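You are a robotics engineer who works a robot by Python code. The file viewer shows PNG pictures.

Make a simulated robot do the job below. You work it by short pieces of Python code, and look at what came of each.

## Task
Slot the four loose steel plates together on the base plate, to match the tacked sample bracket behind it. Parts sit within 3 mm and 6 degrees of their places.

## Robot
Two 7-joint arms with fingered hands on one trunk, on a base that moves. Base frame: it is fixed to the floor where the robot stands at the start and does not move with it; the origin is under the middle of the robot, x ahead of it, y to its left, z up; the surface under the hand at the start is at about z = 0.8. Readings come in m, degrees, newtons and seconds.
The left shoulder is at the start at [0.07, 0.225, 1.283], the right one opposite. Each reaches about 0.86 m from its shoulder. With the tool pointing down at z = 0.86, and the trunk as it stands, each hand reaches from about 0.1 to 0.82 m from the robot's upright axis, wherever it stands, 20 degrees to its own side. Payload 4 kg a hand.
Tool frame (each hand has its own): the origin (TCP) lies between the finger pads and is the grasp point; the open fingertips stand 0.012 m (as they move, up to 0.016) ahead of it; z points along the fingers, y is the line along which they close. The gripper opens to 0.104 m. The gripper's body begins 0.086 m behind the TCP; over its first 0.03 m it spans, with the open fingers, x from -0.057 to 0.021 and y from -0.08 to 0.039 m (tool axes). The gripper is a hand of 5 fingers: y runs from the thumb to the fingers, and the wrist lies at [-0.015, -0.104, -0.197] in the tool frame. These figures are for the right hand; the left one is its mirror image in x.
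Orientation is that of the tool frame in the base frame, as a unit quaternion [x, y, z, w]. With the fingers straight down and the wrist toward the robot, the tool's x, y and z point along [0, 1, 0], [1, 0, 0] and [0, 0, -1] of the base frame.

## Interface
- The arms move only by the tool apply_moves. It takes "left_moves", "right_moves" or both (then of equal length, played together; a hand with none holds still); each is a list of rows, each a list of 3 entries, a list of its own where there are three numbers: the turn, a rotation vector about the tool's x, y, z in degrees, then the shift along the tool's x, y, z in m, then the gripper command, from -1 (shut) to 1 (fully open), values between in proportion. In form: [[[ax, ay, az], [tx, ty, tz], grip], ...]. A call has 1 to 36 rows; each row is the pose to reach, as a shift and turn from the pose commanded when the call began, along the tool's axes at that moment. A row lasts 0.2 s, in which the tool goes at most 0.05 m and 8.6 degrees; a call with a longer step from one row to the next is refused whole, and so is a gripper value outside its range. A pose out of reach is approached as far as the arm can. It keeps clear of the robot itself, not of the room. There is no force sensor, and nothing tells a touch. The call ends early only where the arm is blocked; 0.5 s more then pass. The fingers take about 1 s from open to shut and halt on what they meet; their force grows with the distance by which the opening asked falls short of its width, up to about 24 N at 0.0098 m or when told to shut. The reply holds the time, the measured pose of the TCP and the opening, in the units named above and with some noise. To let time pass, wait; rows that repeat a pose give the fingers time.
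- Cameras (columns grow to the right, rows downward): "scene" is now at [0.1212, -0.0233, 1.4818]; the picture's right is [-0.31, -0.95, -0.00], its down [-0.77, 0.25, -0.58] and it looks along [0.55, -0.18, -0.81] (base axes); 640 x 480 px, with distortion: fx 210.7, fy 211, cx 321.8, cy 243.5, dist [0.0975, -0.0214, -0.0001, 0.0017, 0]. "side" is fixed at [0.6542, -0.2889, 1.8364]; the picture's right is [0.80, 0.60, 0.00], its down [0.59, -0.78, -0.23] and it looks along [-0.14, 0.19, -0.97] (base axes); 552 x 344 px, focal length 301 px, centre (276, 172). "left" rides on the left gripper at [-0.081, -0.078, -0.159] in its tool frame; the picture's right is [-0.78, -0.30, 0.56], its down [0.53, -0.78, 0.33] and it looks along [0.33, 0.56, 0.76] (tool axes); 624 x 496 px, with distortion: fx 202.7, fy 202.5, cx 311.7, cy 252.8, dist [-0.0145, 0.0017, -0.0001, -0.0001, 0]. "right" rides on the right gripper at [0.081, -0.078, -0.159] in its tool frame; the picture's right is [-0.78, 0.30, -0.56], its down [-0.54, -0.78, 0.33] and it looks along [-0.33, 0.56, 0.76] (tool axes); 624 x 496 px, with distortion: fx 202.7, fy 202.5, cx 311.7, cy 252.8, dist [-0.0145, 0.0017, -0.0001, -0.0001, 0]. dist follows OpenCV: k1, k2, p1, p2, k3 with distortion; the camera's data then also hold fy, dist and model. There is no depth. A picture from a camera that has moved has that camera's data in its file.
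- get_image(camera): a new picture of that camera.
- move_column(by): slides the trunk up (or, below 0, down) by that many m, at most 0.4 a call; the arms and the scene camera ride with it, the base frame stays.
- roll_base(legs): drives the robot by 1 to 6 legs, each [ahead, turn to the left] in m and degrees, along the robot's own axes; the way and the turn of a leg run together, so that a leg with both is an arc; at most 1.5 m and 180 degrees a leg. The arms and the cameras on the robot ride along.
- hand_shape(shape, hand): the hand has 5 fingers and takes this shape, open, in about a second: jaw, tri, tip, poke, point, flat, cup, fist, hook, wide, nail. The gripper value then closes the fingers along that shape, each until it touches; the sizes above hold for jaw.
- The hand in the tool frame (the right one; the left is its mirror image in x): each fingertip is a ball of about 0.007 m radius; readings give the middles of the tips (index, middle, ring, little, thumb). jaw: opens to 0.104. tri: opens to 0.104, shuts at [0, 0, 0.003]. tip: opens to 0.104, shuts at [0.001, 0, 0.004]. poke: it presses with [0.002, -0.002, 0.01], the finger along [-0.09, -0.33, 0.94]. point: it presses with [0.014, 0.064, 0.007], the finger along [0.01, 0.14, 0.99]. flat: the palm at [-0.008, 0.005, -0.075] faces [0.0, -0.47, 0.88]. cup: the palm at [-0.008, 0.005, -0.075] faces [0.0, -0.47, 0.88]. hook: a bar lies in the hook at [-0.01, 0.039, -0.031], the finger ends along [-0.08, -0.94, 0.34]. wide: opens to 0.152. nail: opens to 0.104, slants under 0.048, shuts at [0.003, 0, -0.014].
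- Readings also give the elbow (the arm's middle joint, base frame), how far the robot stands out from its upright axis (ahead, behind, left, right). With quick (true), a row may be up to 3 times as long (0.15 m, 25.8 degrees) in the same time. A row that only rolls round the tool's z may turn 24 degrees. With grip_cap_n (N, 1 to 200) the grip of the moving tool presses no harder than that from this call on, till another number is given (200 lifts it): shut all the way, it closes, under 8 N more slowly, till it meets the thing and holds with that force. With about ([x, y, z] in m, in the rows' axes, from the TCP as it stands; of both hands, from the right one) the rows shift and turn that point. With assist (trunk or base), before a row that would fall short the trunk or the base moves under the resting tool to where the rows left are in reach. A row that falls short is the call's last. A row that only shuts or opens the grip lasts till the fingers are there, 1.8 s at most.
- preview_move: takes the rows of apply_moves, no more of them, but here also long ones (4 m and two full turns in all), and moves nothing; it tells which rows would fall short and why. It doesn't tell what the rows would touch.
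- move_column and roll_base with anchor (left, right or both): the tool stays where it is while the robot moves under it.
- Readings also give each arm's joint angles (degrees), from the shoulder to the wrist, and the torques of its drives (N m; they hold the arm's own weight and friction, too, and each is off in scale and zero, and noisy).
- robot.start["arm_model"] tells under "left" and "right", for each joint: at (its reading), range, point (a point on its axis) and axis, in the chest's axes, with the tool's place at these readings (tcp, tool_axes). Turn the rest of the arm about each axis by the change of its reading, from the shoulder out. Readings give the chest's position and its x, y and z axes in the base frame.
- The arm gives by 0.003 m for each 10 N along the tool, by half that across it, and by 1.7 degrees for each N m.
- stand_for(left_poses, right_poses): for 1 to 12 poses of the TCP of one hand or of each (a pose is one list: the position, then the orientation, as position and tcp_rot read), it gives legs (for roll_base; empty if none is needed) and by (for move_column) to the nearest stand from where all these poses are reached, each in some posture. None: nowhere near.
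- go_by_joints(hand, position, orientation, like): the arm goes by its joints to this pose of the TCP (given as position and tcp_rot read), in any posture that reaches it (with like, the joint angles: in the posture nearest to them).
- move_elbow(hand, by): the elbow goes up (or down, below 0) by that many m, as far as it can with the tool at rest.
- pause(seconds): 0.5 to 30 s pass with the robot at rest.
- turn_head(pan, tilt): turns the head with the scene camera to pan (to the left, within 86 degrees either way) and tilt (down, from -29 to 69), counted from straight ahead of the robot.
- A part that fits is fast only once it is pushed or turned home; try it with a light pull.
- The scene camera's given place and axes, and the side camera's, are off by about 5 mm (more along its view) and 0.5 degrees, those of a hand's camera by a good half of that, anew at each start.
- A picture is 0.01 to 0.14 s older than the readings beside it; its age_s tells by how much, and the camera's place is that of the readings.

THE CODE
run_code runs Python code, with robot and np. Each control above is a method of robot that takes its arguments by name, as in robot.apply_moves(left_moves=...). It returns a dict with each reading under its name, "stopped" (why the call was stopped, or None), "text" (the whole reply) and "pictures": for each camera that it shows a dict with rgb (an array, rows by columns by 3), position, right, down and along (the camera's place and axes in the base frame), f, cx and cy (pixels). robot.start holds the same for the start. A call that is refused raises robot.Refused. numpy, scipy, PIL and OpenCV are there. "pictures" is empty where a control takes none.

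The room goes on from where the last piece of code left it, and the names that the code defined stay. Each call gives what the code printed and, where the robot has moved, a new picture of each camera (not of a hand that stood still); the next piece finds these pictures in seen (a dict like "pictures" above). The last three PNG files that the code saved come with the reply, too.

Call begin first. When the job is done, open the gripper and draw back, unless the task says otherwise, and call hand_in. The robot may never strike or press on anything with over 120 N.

Request:
begin()

```text
The code runs in /workdir/runs/start0.
time: 0.0
left_position: [0.4791, 0.117, 1.0455]
left_tcp_rot: [0.707, 0.708, 0.0, 0.0]
left_grip_width: 0.1037
left_shape: jaw
left_fingertips: [[-0.0063, 0.0581, 0.0034], [0.0108, 0.0589, 0.0036], [0.028, 0.0602, 0.0001], [0.0431, 0.0571, -0.0186], [-0.0004, -0.0595, 0.002]]
left_joint angles: [26.6, 8.0, -24.6, 127.4, 3.2, -114.6, 27.0]
left_joint torques: [11.68, -0.65, 2.72, 5.03, -0.51, 0.58, -0.18]
left_elbow: [0.2324, 0.261, 0.9976]
right_position: [0.4241, -0.3767, 1.1127]
right_tcp_rot: [0.708, 0.706, 0.001, -0.001]
right_grip_width: 0.1038
right_shape: jaw
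right_fingertips: [[0.0059, 0.0585, 0.003], [-0.0108, 0.0586, 0.0043], [-0.0284, 0.0595, 0.0004], [-0.0431, 0.0566, -0.0189], [0.0002, -0.0599, 0.0023]]
right_joint angles: [29.6, 102.8, -30.2, 131.3, 73.4, -53.6, 44.3]
right_joint torques: [5.15, 10.07, 5.94, -0.73, -0.57, 0.55, 0.05]
right_elbow: [0.0539, -0.5495, 1.3442]
trunk travel left (down, up): [-0.778, 0.162]
robot x, y, heading: [-0.0026, 0.0038, -0.1]
stands out: [0.554, 0.27, 0.33, 0.623]
chest position: [-0.0003, -0.0006, 1.284]
chest axes: [[1.0, 0.0, -0.0001], [0.0, 1.0, 0.0001], [0.0001, -0.0001, 1.0]]
head pan, tilt: [-18.0, 54.5]
at 0 s; pictures: scene, right, left, side
```

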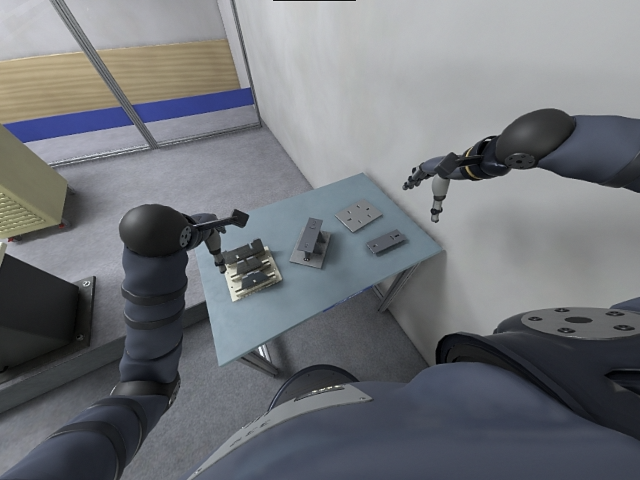

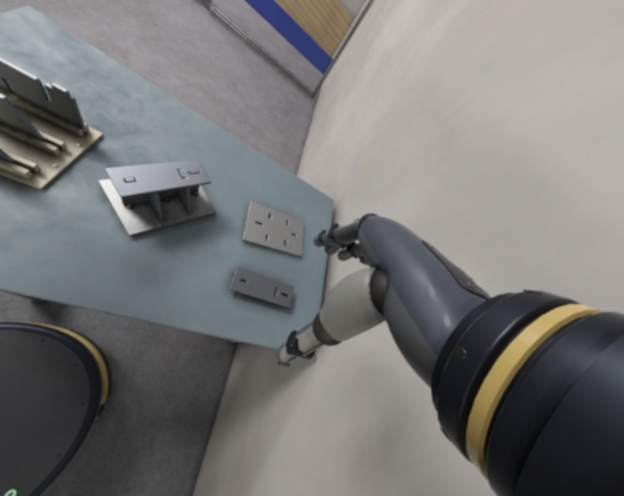

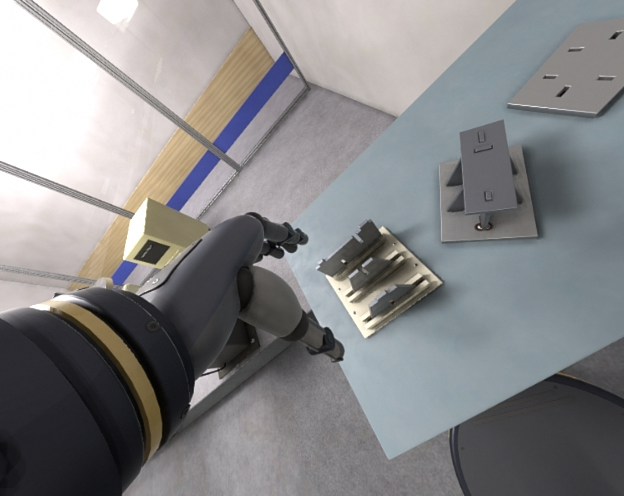

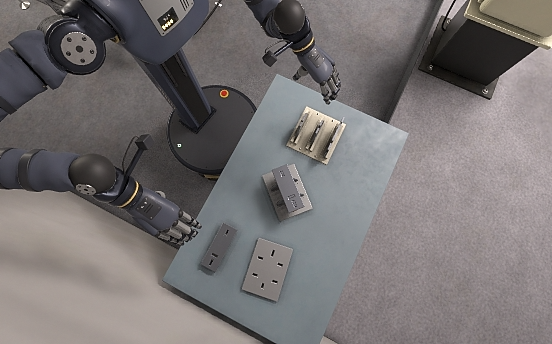

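```python
import numpy as np, cv2, json
from PIL import Image
print(robot.start.keys())
for k,v in robot.start['pictures'].items():
    print(k, {a:(b if a!='rgb' else b.shape) for a,b in v.items()})
print(robot.start['arm_model'])
def crop(p, box, s, name):
    im = Image.fromarray(p['rgb']).crop(box)
    im = im.resize((im.width*s, im.height*s), Image.LANCZOS); im.save(name)
P=robot.start['pictures']
crop(P['side'],(180,90,380,320),5,'a.png')
crop(P['left'],(300,0,624,350),3,'b.png')
crop(P['right'],(0,40,340,330),3,'c.png')
```

```text
dict_keys(['stopped', 'text', 'time', 'left_position', 'left_tcp_rot', 'left_grip_width', 'left_shape', 'left_fingertips', 'left_joint angles', 'left_joint torques', 'left_elbow', 'right_position', 'right_tcp_rot', 'right_grip_width', 'right_shape', 'right_fingertips', 'right_joint angles', 'right_joint torques', 'right_elbow', 'trunk travel left (down, up)', 'robot x, y, heading', 'stands out', 'chest position', 'chest axes', 'head pan, tilt', 'pictures', 'arm_model'])
scene {'position': array([ 0.1212, -0.0233,  1.4818]), 'right': array([-3.088e-01, -9.511e-01, -1.000e-04]), 'down': array([-0.7742,  0.2514, -0.5809]), 'along': array([ 0.5525, -0.1793, -0.814 ]), 'f': 210.7, 'cx': 321.8, 'cy': 243.5, 'fy': 211.0, 'dist': array([ 0.0975, -0.0214, -0.0001,  0.0017,  0.    ]), 'model': 'radial', 'age_s': 0.1, 'rgb': (480, 640, 3)}
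right {'position': array([ 0.3458, -0.2958,  1.273 ]), 'right': array([ 0.2949, -0.7788,  0.5537]), 'down': array([-0.7788, -0.5317, -0.333 ]), 'along': array([ 0.5536, -0.3331, -0.7633]), 'f': 202.7, 'cx': 311.7, 'cy': 252.8, 'fy': 202.5, 'dist': array([-0.0145,  0.0017, -0.0001, -0.0001,  0.    ]), 'model': 'radial', 'age_s': 0.125, 'rgb': (496, 624, 3)}
left {'position': array([0.4011, 0.0361, 1.205 ]), 'right': array([-0.2958, -0.7768, -0.556 ]), 'down': array([-0.7769,  0.5342, -0.3331]), 'along': array([ 0.5558,  0.3334, -0.7615]), 'f': 202.7, 'cx': 311.7, 'cy': 252.8, 'fy': 202.5, 'dist': array([-0.0145,  0.0017, -0.0001, -0.0001,  0.    ]), 'model': 'radial', 'age_s': 0.109, 'rgb': (496, 624, 3)}
side {'position': array([ 0.6542, -0.2889,  1.8364]), 'right': array([0.7983, 0.6022, 0.    ]), 'down': array([ 0.5853, -0.776 , -0.235 ]), 'along': array([-0.1415,  0.1876, -0.972 ]), 'f': 301.3, 'cx': 276.0, 'cy': 172.0, 'age_s': 0.129, 'rgb': (344, 552, 3)}
{'left': {'at': [26.61, 8.05, -24.61, 127.39, 3.16, -114.57, 26.99], 'range': [[-66.0, 170.0], [-23.0, 147.0], [-147.0, 147.0], [2.0, 144.0], [-164.0, 164.0], [-115.0, 115.0], [-172.0, 172.0]], 'point': [[0.0698, 0.1552, 0.0001], [0.0698, 0.2252, 0.0], [0.1137, 0.239, -0.0876], [0.233, 0.2631, -0.285], [0.2896, 0.2194, -0.2134], [0.3733, 0.1324, -0.0406], [0.4064, 0.1324, -0.0845]], 'axis': [[0.0, -1.0, 0.0001], [0.894, 0.0001, 0.4481], [-0.4436, -0.1399, 0.8852], [-0.3153, -0.9002, -0.3003], [-0.3971, 0.4126, -0.8198], [-0.3624, -0.8912, -0.273], [-0.6018, 0.0001, 0.7986]], 'slides': [False, False, False, False, False, False, False], 'tcp': [0.4778, 0.1174, -0.2378], 'tool_axes': [[0.0, 1.0, -0.0002], [1.0, 0.0, 0.0], [0.0, -0.0002, -1.0]]}, 'right': {'at': [29.58, 102.79, -30.17, 131.34, 73.43, -53.6, 44.26], 'range':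 [[-66.0, 170.0], [-23.0, 147.0], [-147.0, 147.0], [2.0, 144.0], [-164.0, 164.0], [-115.0, 115.0], [-172.0, 172.0]], 'point': [[0.0698, -0.1548, 0.0001], [0.0698, -0.2248, 0.0001], [0.059, -0.3214, 0.0192], [0.0536, -0.5488, 0.0637], [0.1463, -0.5093, 0.0541], [0.3188, -0.3912, 0.0274], [0.3519, -0.3912, -0.0166]], 'axis': [[0.0, -1.0, 0.0001], [-0.8696, -0.0001, -0.4938], [-0.1093, -0.9751, 0.1927], [0.0206, 0.1916, 0.9813], [0.8184, 0.5605, -0.1266], [0.5563, -0.7176, 0.419], [0.6015, -0.0001, -0.7989]], 'slides': [False, False, False, False, False, False, False], 'tcp': [0.4232, -0.3761, -0.1699], 'tool_axes': [[0.0017, 1.0, 0.0011], [1.0, -0.0017, -0.0004], [-0.0004, 0.0011, -1.0]]}}
at 0 s; pictures: a.png, b.png, c.png
```

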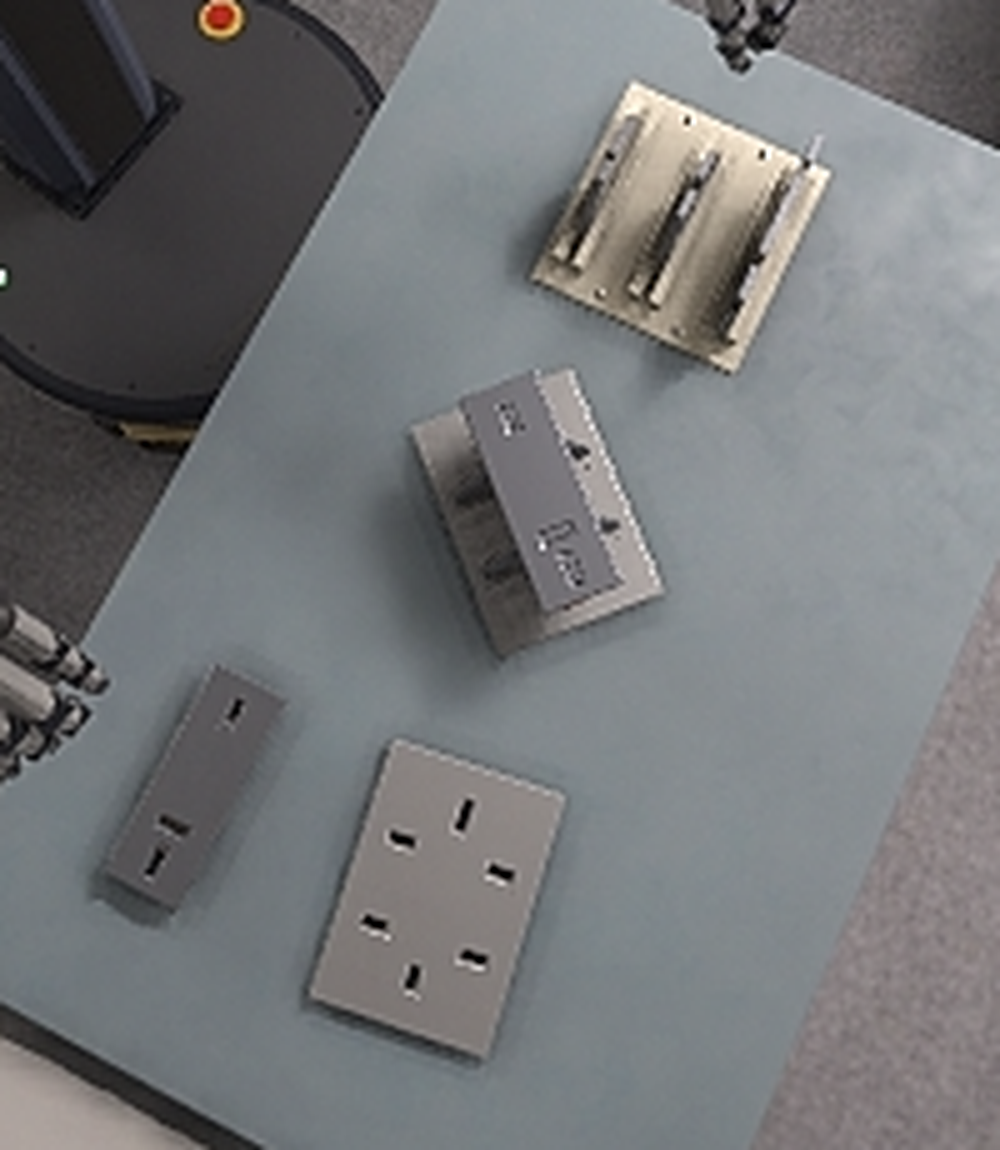

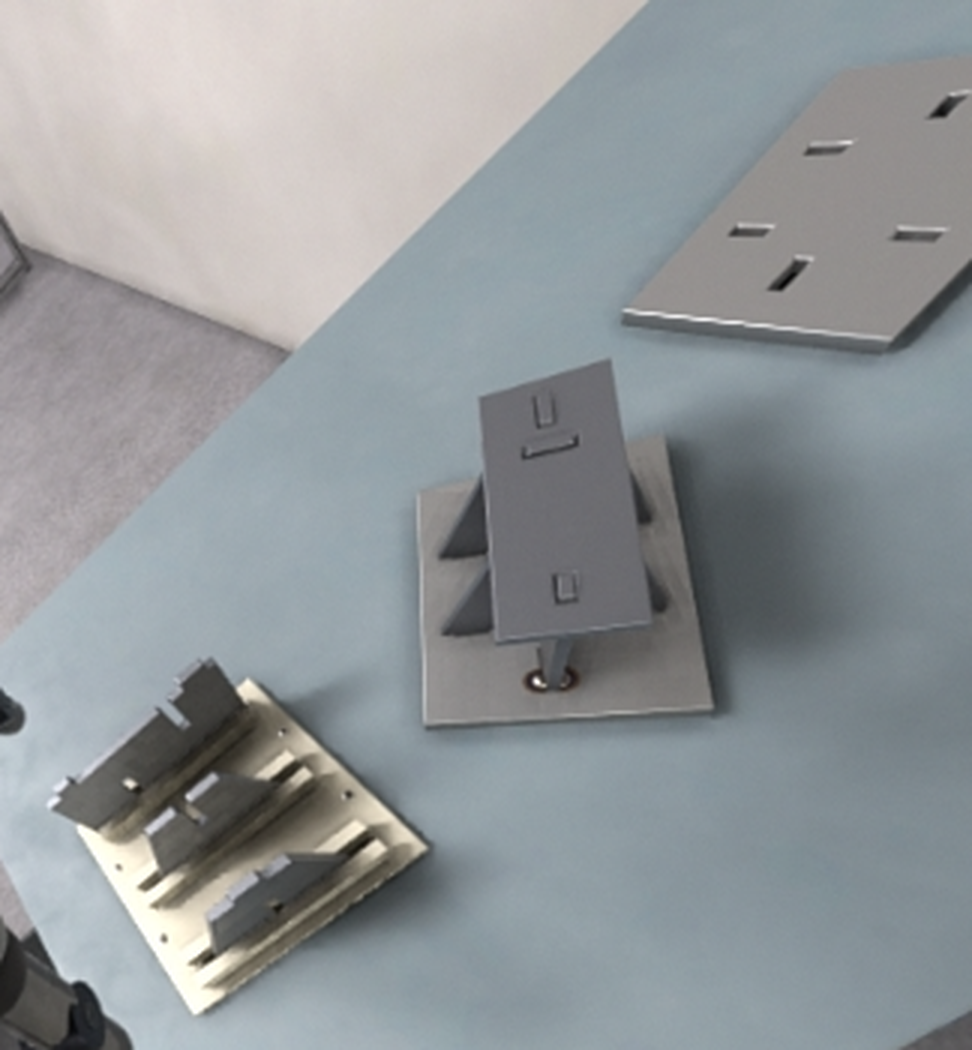

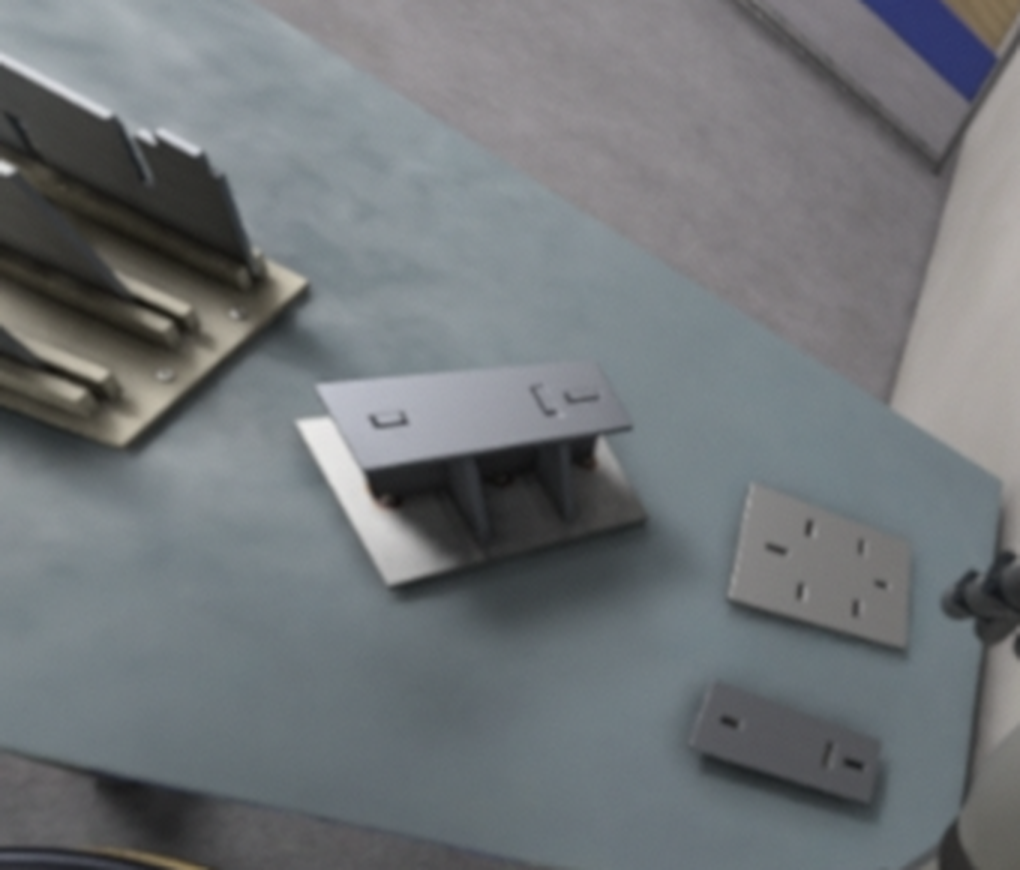

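```python
from scipy.spatial.transform import Rotation as Rot
from scipy.optimize import least_squares
import pickle, os
def Kd(p):
    K=np.array([[p['f'],0,p['cx']],[0,p.get('fy',p['f']),p['cy']],[0,0,1.]])
    d=np.array(p.get('dist',np.zeros(5)),float)
    return K,d
def Rc(p):
    R=np.array([p['right'],p['down'],p['along']],float)
    U,_,Vt=np.linalg.svd(R); return U@Vt
def proj(p,X):
    X=np.atleast_2d(np.array(X,float)); K,d=Kd(p)
    Xc=(X-p['position'])@Rc(p).T
    x=Xc[:,0]/Xc[:,2]; y=Xc[:,1]/Xc[:,2]; r2=x*x+y*y
    k=1+d[0]*r2+d[1]*r2*r2+d[4]*r2**3
    xd=x*k+2*d[2]*x*y+d[3]*(r2+2*x*x); yd=y*k+d[2]*(r2+2*y*y)+2*d[3]*x*y
    return np.c_[K[0,0]*xd+K[0,2],K[1,1]*yd+K[1,2]]
def ray(p,uv):
    K,d=Kd(p)
    n=cv2.undistortPointsIter(np.array(uv,float).reshape(-1,1,2),K,d,None,None,(3,100,1e-10)).reshape(-1,2)
    v=np.c_[n,np.ones(len(n))]@Rc(p)
    return v/np.linalg.norm(v,axis=1)[:,None]
def onz(p,uv,z):
    v=ray(p,uv); o=np.array(p['position']); t=(z-o[2])/v[:,2]
    return o+v*t[:,None]
def onplane(p,uv,p0,n):
    v=ray(p,uv); o=np.array(p['position']); t=((np.array(p0)-o)@n)/(v@n)
    return o+v*t[:,None]
def tri(obs):
    A=np.zeros((3,3)); b=np.zeros(3)
    for p,uv in obs:
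        v=ray(p,uv)[0]; M=np.eye(3)-np.outer(v,v); A+=M; b+=M@p['position']
    X=np.linalg.solve(A,b)
    return X,[np.round(proj(p,X)[0]-uv,1) for p,uv in obs]
np.set_printoptions(precision=4,suppress=True,linewidth=160)
def c2p(box,s,u,v): return np.array([box[0]+(u+0.5)/s-0.5, box[1]+(v+0.5)/s-0.5])
S=lambda u,v:c2p((180,90),5,u,v); L=lambda u,v:c2p((300,0),3,u,v); R_=lambda u,v:c2p((0,40),3,u,v)
print('base corners')
print(tri([(P['side'],S(393,740)),(P['left'],L(885,340)),(P['right'],R_(730,597))]))
print(tri([(P['side'],S(566,795)),(P['left'],L(625,313)),(P['right'],R_(752,484))]))
print(tri([(P['side'],S(484,1057)),(P['left'],L(838,72)),(P['right'],R_(910,537))]))
print(tri([(P['side'],S(310,994)),(P['right'],R_(906,648))]))
print('sample cap')
print(tri([(P['side'],S(460,398)),(P['left'],L(650,622)),(P['right'],R_(367,470))]))
print(tri([(P['side'],S(537,369)),(P['left'],L(497,638)),(P['right'],R_(317,385))]))
print(tri([(P['side'],S(622,582)),(P['left'],L(480,398)),(P['right'],R_(597,364))]))
print(tri([(P['side'],S(546,612)),(P['left'],L(610,360)),(P['right'],R_(632,428))]))
print('rack')
print(tri([(P['side'],S(530,276)),(P['left'],L(430,848)),(P['right'],R_(125,445))]))
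print(tri([(P['side'],S(733,373)),(P['left'],L(248,680)),(P['right'],R_(308,283))]))
print(tri([(P['side'],S(634,82)),(P['left'],L(200,1012))]))
print('cap')
for a,b in [((218,664),(692,742)),((287,700),(716,682)),((172,912),(880,742)),((102,876),(872,802))]:
    print(tri([(P['side'],S(*a)),(P['right'],R_(*b))]))
print('table', onz(P['side'],[(277,74),(408,132),(161,280),(320,343)],0.8))
```

```text
base corners
(array([ 0.597 , -0.3072,  0.816 ]), [array([0.7, 1.1]), array([ 5.5, -0. ]), array([-1.3, -1.2])])
(array([ 0.7069, -0.2692,  0.8162]), [array([-0.4,  1.3]), array([1.9, 0.8]), array([-1.3, -1.8])])
(array([ 0.7607, -0.4244,  0.8206]), [array([0.7, 0.3]), array([ 2.5, -1.3]), array([-0.5,  0. ])])
(array([ 0.6471, -0.4648,  0.82  ]), [array([-0.8,  0.6]), array([-0.8, -0.7])])
sample cap
(array([ 0.5046, -0.1116,  0.8905]), [array([0.5, 1.9]), array([4.2, 1.9]), array([-4.1, -2.7])])
(array([ 0.5321, -0.0669,  0.8928]), [array([0.2, 1.8]), array([2.6, 2.1]), array([-3.7, -3.3])])
(array([ 0.6559, -0.1456,  0.8916]), [array([-0.1,  1.6]), array([2.4, 1.2]), array([-2.4, -2.8])])
(array([ 0.6283, -0.1892,  0.8909]), [array([-0.2,  1.5]), array([2.5, 1.3]), array([-1.9, -2.5])])
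rack
(array([0.4784, 0.0038, 0.8156]), [array([0.5, 1.9]), array([2.6, 2.5]), array([-4.5, -2.9])])
(array([0.6323, 0.0322, 0.815 ]), [array([-0. ,  1.5]), array([1.6, 1.8]), array([-2.6, -3.4])])
(array([0.4523, 0.1534, 0.857 ]), [array([-0.6,  0.5]), array([-1.7,  0. ])])
cap
(array([ 0.4726, -0.3388,  0.8377]), [array([-0.6,  0.6]), array([-1.2, -0.8])])
(array([ 0.5221, -0.3313,  0.8295]), [array([-0.9,  0.9]), array([-1.6, -1. ])])
(array([ 0.5472, -0.4749,  0.8289]), [array([ 0., -0.]), array([0., 0.])])
(array([ 0.4976, -0.485 ,  0.8331]), [array([-0.2,  0.1]), array([-0.2, -0.3])])
table [[ 0.2732  0.2226  0.8   ]
 [ 0.798   0.3219  0.8   ]
 [ 0.4222 -0.6033  0.8   ]
 [ 0.9423 -0.4435  0.8   ]]
at 0 s; pictures: none, as the robot has not moved
```

```python
import time
rs=[robot.pause(seconds=0.5) for i in range(8)]
for k in ['left_position','left_tcp_rot','right_position','robot x, y, heading','left_joint angles','left_joint torques','chest position']:
    a=np.array([r[k] for r in rs]); print(k,a.mean(0),a.std(0))
g=robot.get_image(camera='left'); print(g.keys()); print(g['text'])
for i in range(4):
    g=robot.get_image(camera='left'); print({a:b for a,b in g['pictures']['left'].items() if a in('position','along','right')})
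im=Image.fromarray(P['scene']['rgb']).resize((1280,960),Image.LANCZOS); im.save('a.png')
im=Image.fromarray(P['side']['rgb']).resize((552*3,344*3),Image.LANCZOS); im.save('b.png')
```

```text
left_position [0.479  0.117  1.0455] [0. 0. 0.]
left_tcp_rot [0.707 0.708 0.    0.   ] [0. 0. 0. 0.]
right_position [ 0.4241 -0.3767  1.1127] [0. 0. 0.]
robot x, y, heading [-0.0026  0.0038 -0.1   ] [0. 0. 0.]
left_joint angles [  26.6    8.   -24.6  127.4    3.2 -114.6   27. ] [0. 0. 0. 0. 0. 0. 0.]
left_joint torques [11.7475 -0.725   2.8575  4.9375 -0.5288  0.56   -0.1412] [0.1935 0.2349 0.2523 0.1672 0.0318 0.0278 0.0318]
chest position [-0.0004 -0.0006  1.284 ] [0. 0. 0.]
dict_keys(['stopped', 'text', 'taken', 'pictures'])
taken
{'position': array([0.401 , 0.0361, 1.205 ]), 'right': array([-0.2958, -0.7767, -0.556 ]), 'along': array([ 0.5558,  0.3334, -0.7615])}
{'position': array([0.401 , 0.0361, 1.205 ]), 'right': array([-0.2958, -0.7767, -0.556 ]), 'along': array([ 0.5558,  0.3334, -0.7615])}
{'position': array([0.401 , 0.0361, 1.205 ]), 'right': array([-0.2958, -0.7767, -0.556 ]), 'along': array([ 0.5558,  0.3334, -0.7615])}
{'position': array([0.401 , 0.0361, 1.205 ]), 'right': array([-0.2958, -0.7767, -0.556 ]), 'along': array([ 0.5558,  0.3334, -0.7615])}
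at 4 s; pictures: scene, side, a.png, b.png
```

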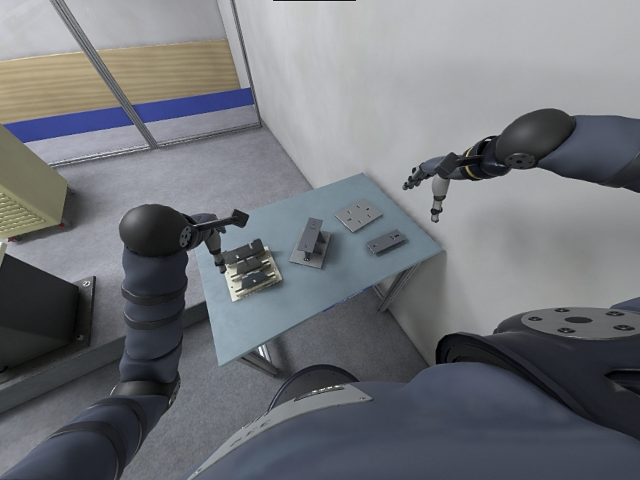

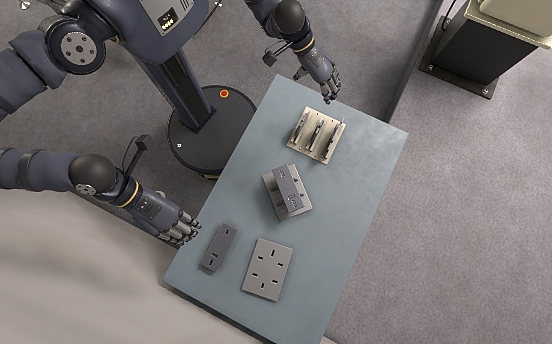

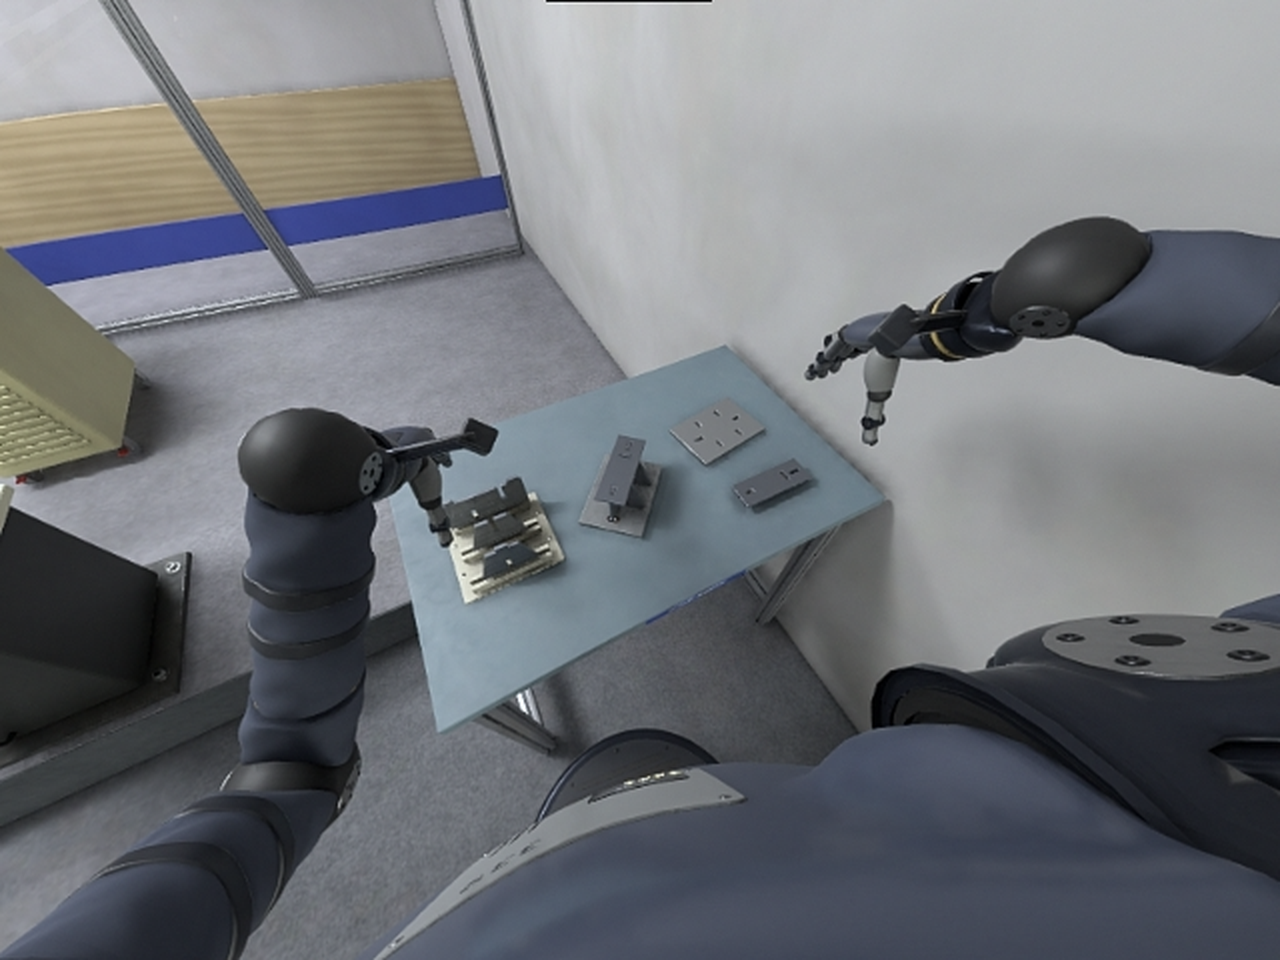

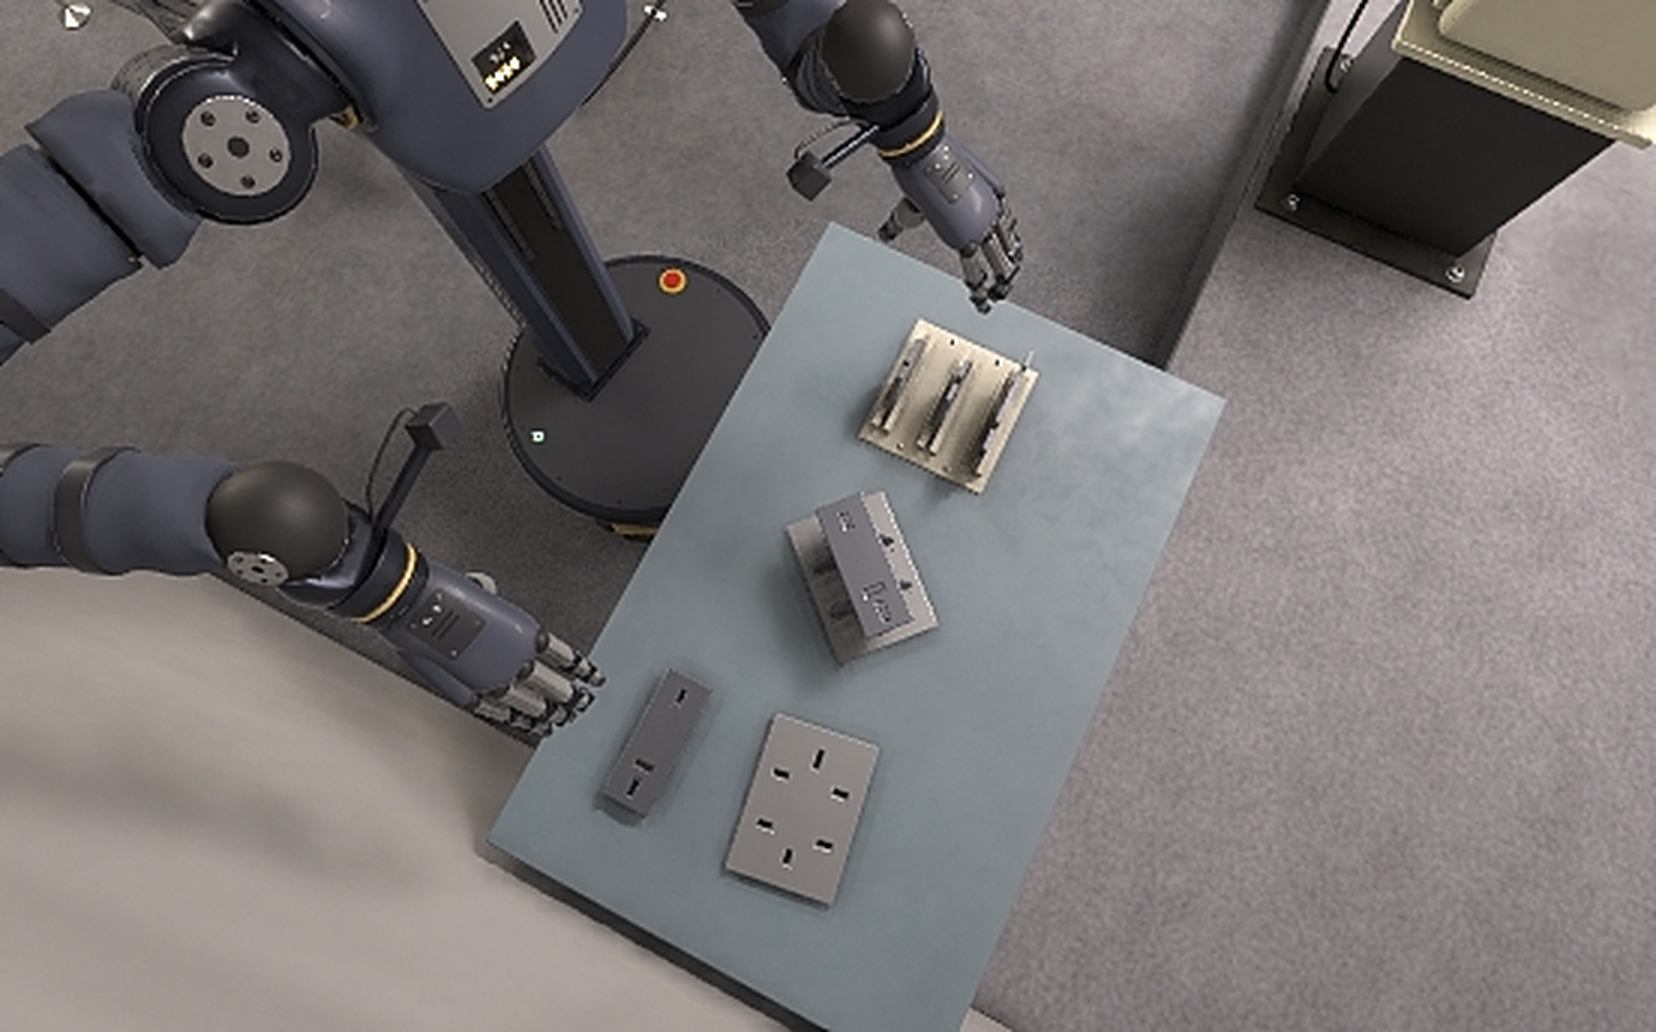

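```python
ST={'r':rs[-1]}
def upd(r):
    if 'left_position' in r: ST['r']=r
    return r
def meas(h):
    r=ST['r']; return np.array(r[h+'_position']),Rot.from_quat(r[h+'_tcp_rot'])
CMD={h:meas(h) for h in('left','right')}
GR={'left':1.0,'right':1.0}
R0=Rot.from_matrix(np.array([[0,1,0],[1,0,0],[0,0,-1.]]).T)
def ori(yaw,pitch=0,roll=0):
    # yaw about base z; pitch>0: fingers swing toward tool +y (forward); roll about tool y
    return Rot.from_euler('z',yaw,degrees=True)*R0*Rot.from_euler('x',-pitch,degrees=True)*Rot.from_euler('y',roll,degrees=True)
def unori(R):
    M=(R*R0.inv())
    y=R.as_matrix()[:,1]; yaw=np.degrees(np.arctan2(y[1],y[0]))
    rest=(Rot.from_euler('z',yaw,degrees=True)*R0).inv()*R
    rv=rest.as_rotvec(degrees=True)
    return np.round([yaw,-rv[0],rv[1]],2)
def rows_for(h,wps,grip,step,ang):
    p0,Ra=CMD[h]; pc,Rcur=p0,Ra; rows=[]
    for p,R in wps:
        p=np.array(p,float); d=p-pc; rv=(Rcur.inv()*R).as_rotvec()
        n=int(max(1,np.ceil(np.linalg.norm(d)/step-1e-6),np.ceil(np.degrees(np.linalg.norm(rv))/ang-1e-6)))
        for i in range(1,n+1):
            rows.append((pc+d*i/n,Rcur*Rot.from_rotvec(rv*i/n)))
        pc,Rcur=p,R
    return rows
def rel(h,poses,grip):
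    p0,Ra=CMD[h]
    return [[(Ra.inv()*R).as_rotvec(degrees=True).tolist(),Ra.inv().apply(p-p0).tolist(),float(grip)] for p,R in poses]
def status(h):
    r=ST['r']; p,R=meas(h)
    return f"{h} p={p} ypr={unori(R)} err_mm={np.round((p-CMD[h][0])*1000,1)} w={r[h+'_grip_width']} q={r[h+'_joint angles']} elbow={r[h+'_elbow']} chest={r['chest position']}"
def go(h,wps,grip=None,step=0.03,ang=6,quiet=False,**kw):
    if grip is None: grip=GR[h]
    poses=rows_for(h,wps,grip,step,ang)
    while poses:
        part,poses=poses[:36],poses[36:]
        r=upd(robot.apply_moves(**{h+'_moves':rel(h,part,grip)},**kw))
        GR[h]=grip; CMD[h]=part[-1]
        p,R=meas(h)
        if r['stopped'] or np.linalg.norm(p-part[-1][0])>0.006:
            print('!! STOP/short:',r['stopped'],'|',r['text'][:400]); print(status(h)); CMD[h]=meas(h); return False
    if not quiet: print(status(h))
    return True
def prev(h,wps):
    r=robot.preview_move(**{h+'_moves':rel(h,[(np.array(p),R) for p,R in wps],GR[h])}); return r['text']
AM=robot.start['arm_model']
def fk(h,q):
    m=AM[h]; T=np.eye(4); pts=[]
    for i in range(7):
        a=np.array(m['axis'][i]); a/=np.linalg.norm(a); c=np.array(m['point'][i])
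        pts.append((T@np.r_[c,1])[:3])
        R=Rot.from_rotvec(a*np.radians(q[i]-m['at'][i])).as_matrix()
        M=np.eye(4); M[:3,:3]=R; M[:3,3]=c-R@c; T=T@M
    return (T@np.r_[m['tcp'],1])[:3], Rot.from_matrix(T[:3,:3]@np.array(m['tool_axes']).T), np.array(pts)
def chestT(x,y,hd,z): return np.array([x,y,z]),Rot.from_euler('z',hd,degrees=True)
def ik(h,p,R,ch,q0,w=0.0):
    c,Rh=ch; pl=Rh.inv().apply(np.array(p)-c); Rl=Rh.inv()*R
    rg=np.array(AM[h]['range']); mid=rg.mean(1); half=(rg[:,1]-rg[:,0])/2
    def f(q):
        a,b,_=fk(h,q); return np.r_[(a-pl)*1000,(b.inv()*Rl).as_rotvec()*300,0.5*((q-mid)/half)**3]
    s=least_squares(f,np.clip(q0,rg[:,0]+.1,rg[:,1]-.1),bounds=(rg[:,0],rg[:,1]),max_nfev=60)
    a,b,pts=fk(h,s.x)
    return s.x,np.linalg.norm(s.fun[:6]),Rh.apply(pts)+c
print(fk('left',ST['r']['left_joint angles'])[0], unori(meas('left')[1]))
# wall & table estimate
print('wall foot',onz(P['scene'],[(261,127),(310,186),(385,311),(430,365)],0.0))
print('table',onz(P['scene'],[(220,365),(444,250),(362,173)],0.8))
print('legs',onz(P['scene'],[(276,376),(380,312)],0.0))
print('base rim',onz(P['side'],[(168,125),(180,95),(215,85),(245,97),(200,171)],0.2))
ch=chestT(0,0,0,1.284)
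for h in('left','right'):
  for nm,p,R in [('rack',(0.55,0.085,0.88),ori(10)),('web',(0.68,-0.365,0.88),ori(19)),('rib+',(0.68,-0.365,0.88),ori(109)),('rib-',(0.68,-0.365,0.88),ori(-71)),('cap',(0.51,-0.407,0.83),ori(10))]:
    q,e,pts=ik(h,p,R,ch,np.array(ST['r'][h+'_joint angles']))
    print(h,nm,np.round(q),round(e,1),'elbow',pts[3],'wrist',pts[5])
```

```text
[ 0.4776  0.117  -0.2378] [ 0.08 -0.    0.  ]
wall foot [[ 3.223  -0.1625  0.    ]
 [ 1.8791 -0.4617  0.    ]
 [ 0.446  -0.5886  0.    ]
 [ 0.0899 -0.6854  0.    ]]
table [[ 0.2825  0.2175  0.8   ]
 [ 0.4129 -0.6027  0.8   ]
 [ 0.9419 -0.506   0.8   ]]
legs [[ 0.3094  0.197   0.    ]
 [ 0.4499 -0.5527  0.    ]]
base rim [[-0.2538 -0.1265  0.2   ]
 [-0.3246  0.0593  0.2   ]
 [-0.2004  0.2355  0.2   ]
 [-0.0074  0.2822  0.2   ]
 [ 0.0732 -0.2244  0.2   ]]
left rack [ 27.  15. -44.  98.  -0. -85.  54.] 0.0 elbow [0.2312 0.2953 1.0041] wrist [0.4445 0.0816 1.0772]
left web [ 66. -23. -90.  40.  28. -60.  95.] 180.0 elbow [0.3393 0.0778 1.1618] wrist [ 0.4856 -0.1881  1.0954]
left rib+ [ 72. -23. -90.  37.  65. -86. 168.] 280.0 elbow [0.3512 0.0778 1.1923] wrist [ 0.5157 -0.1802  1.1385]
left rib- [ 68. -23. -90.  27.  89. -30. -28.] 142.8 elbow [0.3438 0.0778 1.1721] wrist [ 0.5435 -0.1457  1.0904]
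left cap [ 51. -23. -90.  54.  13. -67.  98.] 159.3 elbow [0.3003 0.0778 1.0984] wrist [ 0.3711 -0.2192  1.0412]
right rack [ 55.   6. -81.  81.  21. -73.  68.] 0.0 elbow [ 0.3417 -0.2385  1.0965] wrist [0.4497 0.052  1.0773]
right web [ 48.  38. -43.  55.  66. -49. -20.] 0.0 elbow [ 0.278  -0.419   1.1162] wrist [ 0.5861 -0.4133  1.0773]
right rib+ [  72.   22.  -84.    7.  118.  -88. -129.] 70.2 elbow [ 0.3685 -0.331   1.1904] wrist [ 0.6492 -0.4309  1.1024]
right rib- [ 56.  24. -53.  48.  16. -84.  91.] 0.0 elbow [ 0.3325 -0.3418  1.1211] wrist [ 0.6318 -0.2711  1.0773]
right cap [ 20.  65. -45.  91.  54. -33.  17.] 0.0 elbow [ 0.1344 -0.5188  1.1474] wrist [ 0.4097 -0.44    1.0273]
at 4 s; pictures: none, as the robot has not moved
```

```python
V={}
def snap(name,cam,n=3):
    ims=[]
    for i in range(n):
        g=robot.get_image(camera=cam); p=g['pictures'][cam]; ims.append(p['rgb'].astype(np.float32))
    p=dict(p); p['f32']=np.mean(ims,0); p['rgb']=np.clip(p['f32']+0.5,0,255).astype(np.uint8); p['cam']=cam
    p['tcp']={h:meas(h) for h in('left','right')}; p['reading']={k:v for k,v in ST['r'].items() if k not in('pictures','text')}
    V[name]=p; return p
def zoom(p,X,half,s,name=None,gamma=1.0):
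    c=proj(p,X)[0] if len(X)==3 else np.array(X)
    hx,hy=(half,half) if np.isscalar(half) else half
    box=(int(c[0]-hx),int(c[1]-hy),int(c[0]+hx),int(c[1]+hy))
    a=p['rgb'] if gamma==1 else (255*(p['f32']/255).clip(0,1)**gamma).astype(np.uint8)
    im=Image.fromarray(a).crop(box); im=im.resize((im.width*s,im.height*s),Image.BICUBIC)
    if name: im.save(name); print(name,'box',box,'s',s)
    return im,box
snap('L0','left'); snap('R0','right'); snap('S0','side',5); snap('H0','scene',5)
wp=[((0.56,0.20,0.97),ori(10,25))]
print(prev('left',wp))
go('left',wp); robot.pause(seconds=0.5)
p=snap('L1','left'); zoom(p,(0.55,0.07,0.85),140,4,'a.png',0.8)
```

```text
every row is in reach
left fingertips at the last pose, as now bent (base frame): [[0.613, 0.204, 0.992], [0.611, 0.22, 0.991], [0.608, 0.237, 0.995], [0.595, 0.25, 1.011], [0.507, 0.191, 0.943]]
left p=[0.5588 0.2004 0.9684] ypr=[ 9.8  24.76  0.01] err_mm=[-1.2  0.4 -1.6] w=0.1037 q=[9.2, 19.9, -22.4, 118.4, -14.8, -68.9, 39.9] elbow=[0.139, 0.329, 0.9776] chest=[-0.0003, -0.0005, 1.2841]
a.png box (372, 181, 652, 461) s 4
at 6 s; pictures: scene, left, side, a.png
```

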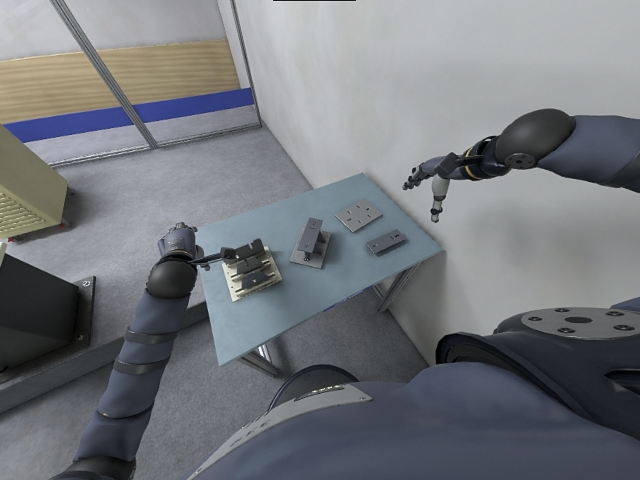

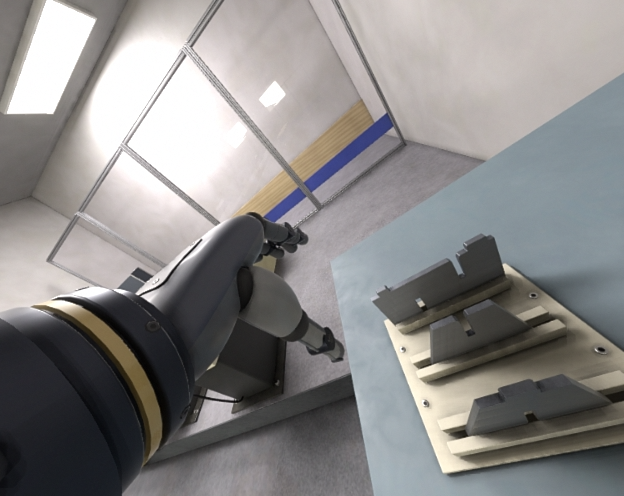

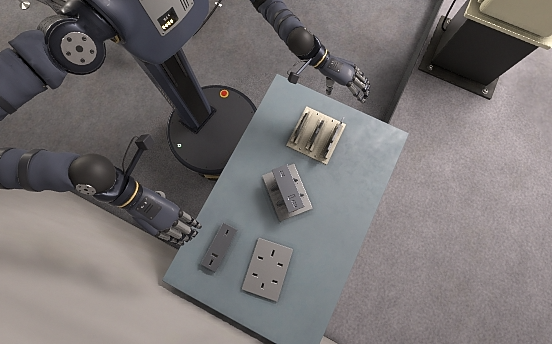

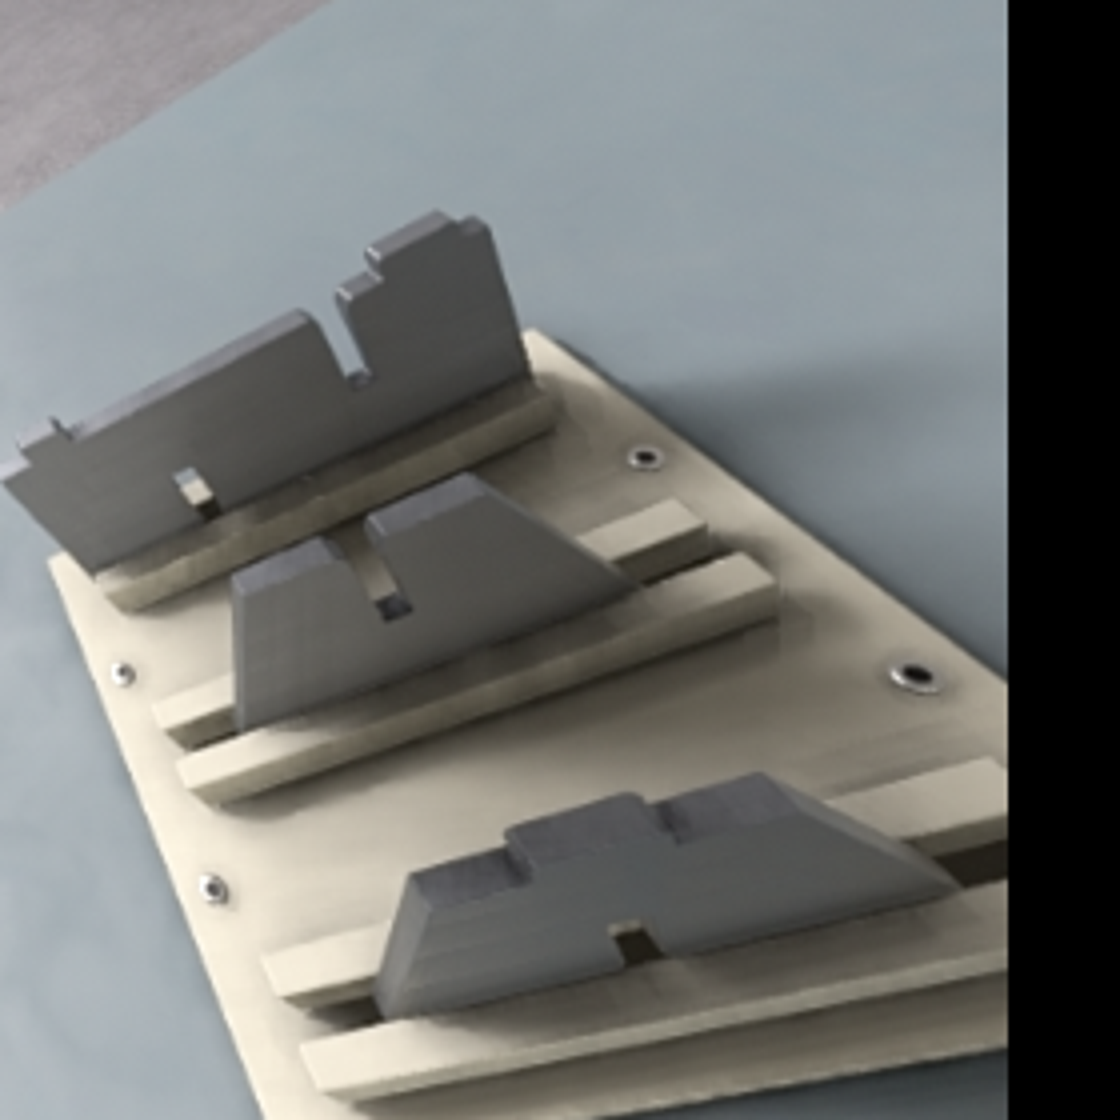

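```python
tests=[('ribB rack',(0.49,0.07,0.87),ori(10)),('ribB up',(0.49,0.07,0.97),ori(10)),('web rack',(0.60,0.095,0.88),ori(10)),('web',(0.68,-0.365,0.88),ori(19)),('web hi',(0.68,-0.365,0.98),ori(19)),('rib-',(0.69,-0.39,0.87),ori(-71)),('rib- hi',(0.69,-0.39,0.97),ori(-71)),('cap',(0.51,-0.407,0.83),ori(10))]
for st in [(0.09,-0.07,-30,1.284),(0.12,-0.12,-30,1.33),(0.14,-0.16,-25,1.33),(0.16,-0.2,-15,1.33),(0.12,-0.1,-40,1.33)]:
    ch=chestT(*st); print(st)
    for nm,p,R in tests:
        q,e,pts=ik('left',p,R,ch,np.array([40,15,-40,90,0,-70,30.]))
        print('  ',nm,np.round(q),round(e,1),'elbow',pts[3])
print(robot.stand_for(left_poses=[list(p)+list(R.as_quat()) for n,p,R in tests])['text'])
print(robot.stand_for(right_poses=[list(p)+list(R.as_quat()) for n,p,R in tests])['text'])
```

```text
(0.09, -0.07, -30, 1.284)
   ribB rack [-14.  70. -44. 141.  -5. -88. 111.] 0.0 elbow [0.4028 0.3627 1.1595]
   ribB up [ -21.   25.    5.  144.   -2. -102.   49.] 63.5 elbow [0.2557 0.2548 0.9974]
   web rack [-17.  75. -23. 129.  13. -73. 100.] 0.0 elbow [0.4145 0.3691 1.1916]
   web [ 47. -15. -30.  46. -24. -87.  81.] 0.0 elbow [ 0.4254 -0.1134  1.0802]
   web hi [  55.   -9.  -41.   58.   -9. -103.   80.] 0.0 elbow [ 0.4675 -0.102   1.1091]
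   rib- [ 54.   8. -56.  51.  53. -50. -11.] 0.0 elbow [ 0.5162 -0.0187  1.1012]
   rib- hi [ 58.  11. -50.  63.  50. -64.  -5.] 0.0 elbow [ 0.5336 -0.0108  1.123 ]
   cap [ 53. -11. -86.  58.  19. -94. 112.] 0.0 elbow [ 0.4441 -0.1092  1.0922]
(0.12, -0.12, -30, 1.33)
   ribB rack [-16.  76. -57. 136. -16. -79. 125.] 0.0 elbow [0.4378 0.322  1.2358]
   ribB up [-66.  78.   3. 144.  -8. -74. 116.] 47.6 elbow [0.4063 0.3472 1.2836]
   web rack [ -7.  85. -51. 126.   1. -62. 120.] 0.0 elbow [0.4629 0.3202 1.2852]
   web [ 37.  -5. -41.  62. -17. -91.  86.] 0.0 elbow [ 0.4542 -0.0992  1.0772]
   web hi [  41.   -4.  -38.   75.  -16. -105.   78.] 0.0 elbow [ 0.4697 -0.1059  1.0917]
   rib- [ 43.  15. -52.  64.  46. -49.  -8.] 0.0 elbow [ 0.5279 -0.0125  1.1034]
   rib- hi [ 49.  20. -52.  77.  48. -62.   0.] 0.0 elbow [0.5561 0.0007 1.1337]
   cap [ 33.  -7. -69.  68.  -8. -97. 104.] 0.0 elbow [ 0.4213 -0.102   1.0604]
(0.14, -0.16, -25, 1.33)
   ribB rack [-13.  80. -63. 135. -19. -75. 127.] 0.0 elbow [0.4273 0.3098 1.2557]
   ribB up [-66. 115. -18. 144. -17. -76. 156.] 44.1 elbow [0.5433 0.2336 1.3669]
   web rack [-14.  86. -45. 125.  -2. -58. 118.] 0.0 elbow [0.4418 0.31   1.2917]
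   web [ 33.  -4. -45.  70. -16. -94.  85.] 0.0 elbow [ 0.4572 -0.0983  1.0629]
   web hi [  37.   -5.  -40.   82.  -18. -107.   75.] 0.0 elbow [ 0.4685 -0.1116  1.0761]
   rib- [ 40.  15. -53.  71.  45. -51.  -8.] 0.0 elbow [ 0.5269 -0.0118  1.0925]
   rib- hi [ 46.  19. -51.  83.  46. -64.  -1.] 0.0 elbow [ 0.5529 -0.0026  1.1196]
   cap [ 24.  -7. -66.  75. -18. -98.  97.] 0.0 elbow [ 0.4003 -0.0999  1.0371]
(0.16, -0.2, -15, 1.33)
   ribB rack [-10.  80. -61. 134. -18. -67. 117.] 0.0 elbow [0.3659 0.3118 1.2571]
   ribB up [-66. 129. -18. 144. -18. -72. 161.] 33.4 elbow [0.5389 0.2019 1.3948]
   web rack [-13.  80. -38. 123.   3. -55. 100.] 0.0 elbow [0.3687 0.3111 1.2574]
   web [ 40.  -2. -66.  71.  -2. -94.  93.] 0.0 elbow [ 0.4898 -0.0866  1.0846]
   web hi [  43.   -3.  -58.   83.   -3. -108.   85.] 0.0 elbow [ 0.5027 -0.0935  1.0985]
   rib- [ 42.  10. -59.  70.  47. -52. -11.] 0.0 elbow [ 0.5158 -0.018   1.0932]
   rib- hi [ 47.  12. -55.  83.  47. -65.  -5.] 0.0 elbow [ 0.5366 -0.0107  1.1149]
   cap [ 18. -10. -69.  78. -24. -96.  91.] 0.0 elbow [ 0.3693 -0.1018  1.0266]
(0.12, -0.1, -40, 1.33)
   ribB rack [-20.  79. -63. 137. -19. -84. 140.] 0.0 elbow [0.5091 0.2852 1.2494]
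   ribB up [-66.  96. -21. 144. -19. -83. 153.] 55.4 elbow [0.5564 0.2568 1.3253]
   web rack [  3.  92. -73. 128.  -5. -64. 139.] 0.0 elbow [0.5354 0.2768 1.3232]
   web [ 33.   2. -33.  70. -18. -95.  86.] 0.0 elbow [ 0.4658 -0.095   1.0608]
   web hi [  34.   -3.  -23.   82.  -28. -106.   71.] 0.0 elbow [ 0.453  -0.1216  1.0676]
   rib- [ 40.  27. -52.  73.  46. -48.   1.] 0.0 elbow [0.5616 0.0019 1.1077]
   rib- hi [ 42.  28. -42.  85.  44. -65.   3.] 0.0 elbow [0.5716 0.0043 1.1189]
   cap [ 25.  -5. -52.  73. -20. -98.  98.] 0.0 elbow [ 0.4043 -0.0999  1.0374]
legs: [[0.0, -63.4], [0.3354, 0.0], [0.0, 63.4]]
by: 0.0
legs: [[0.075, 0.0]]
by: -0.1
at 6 s; pictures: scene, side
```

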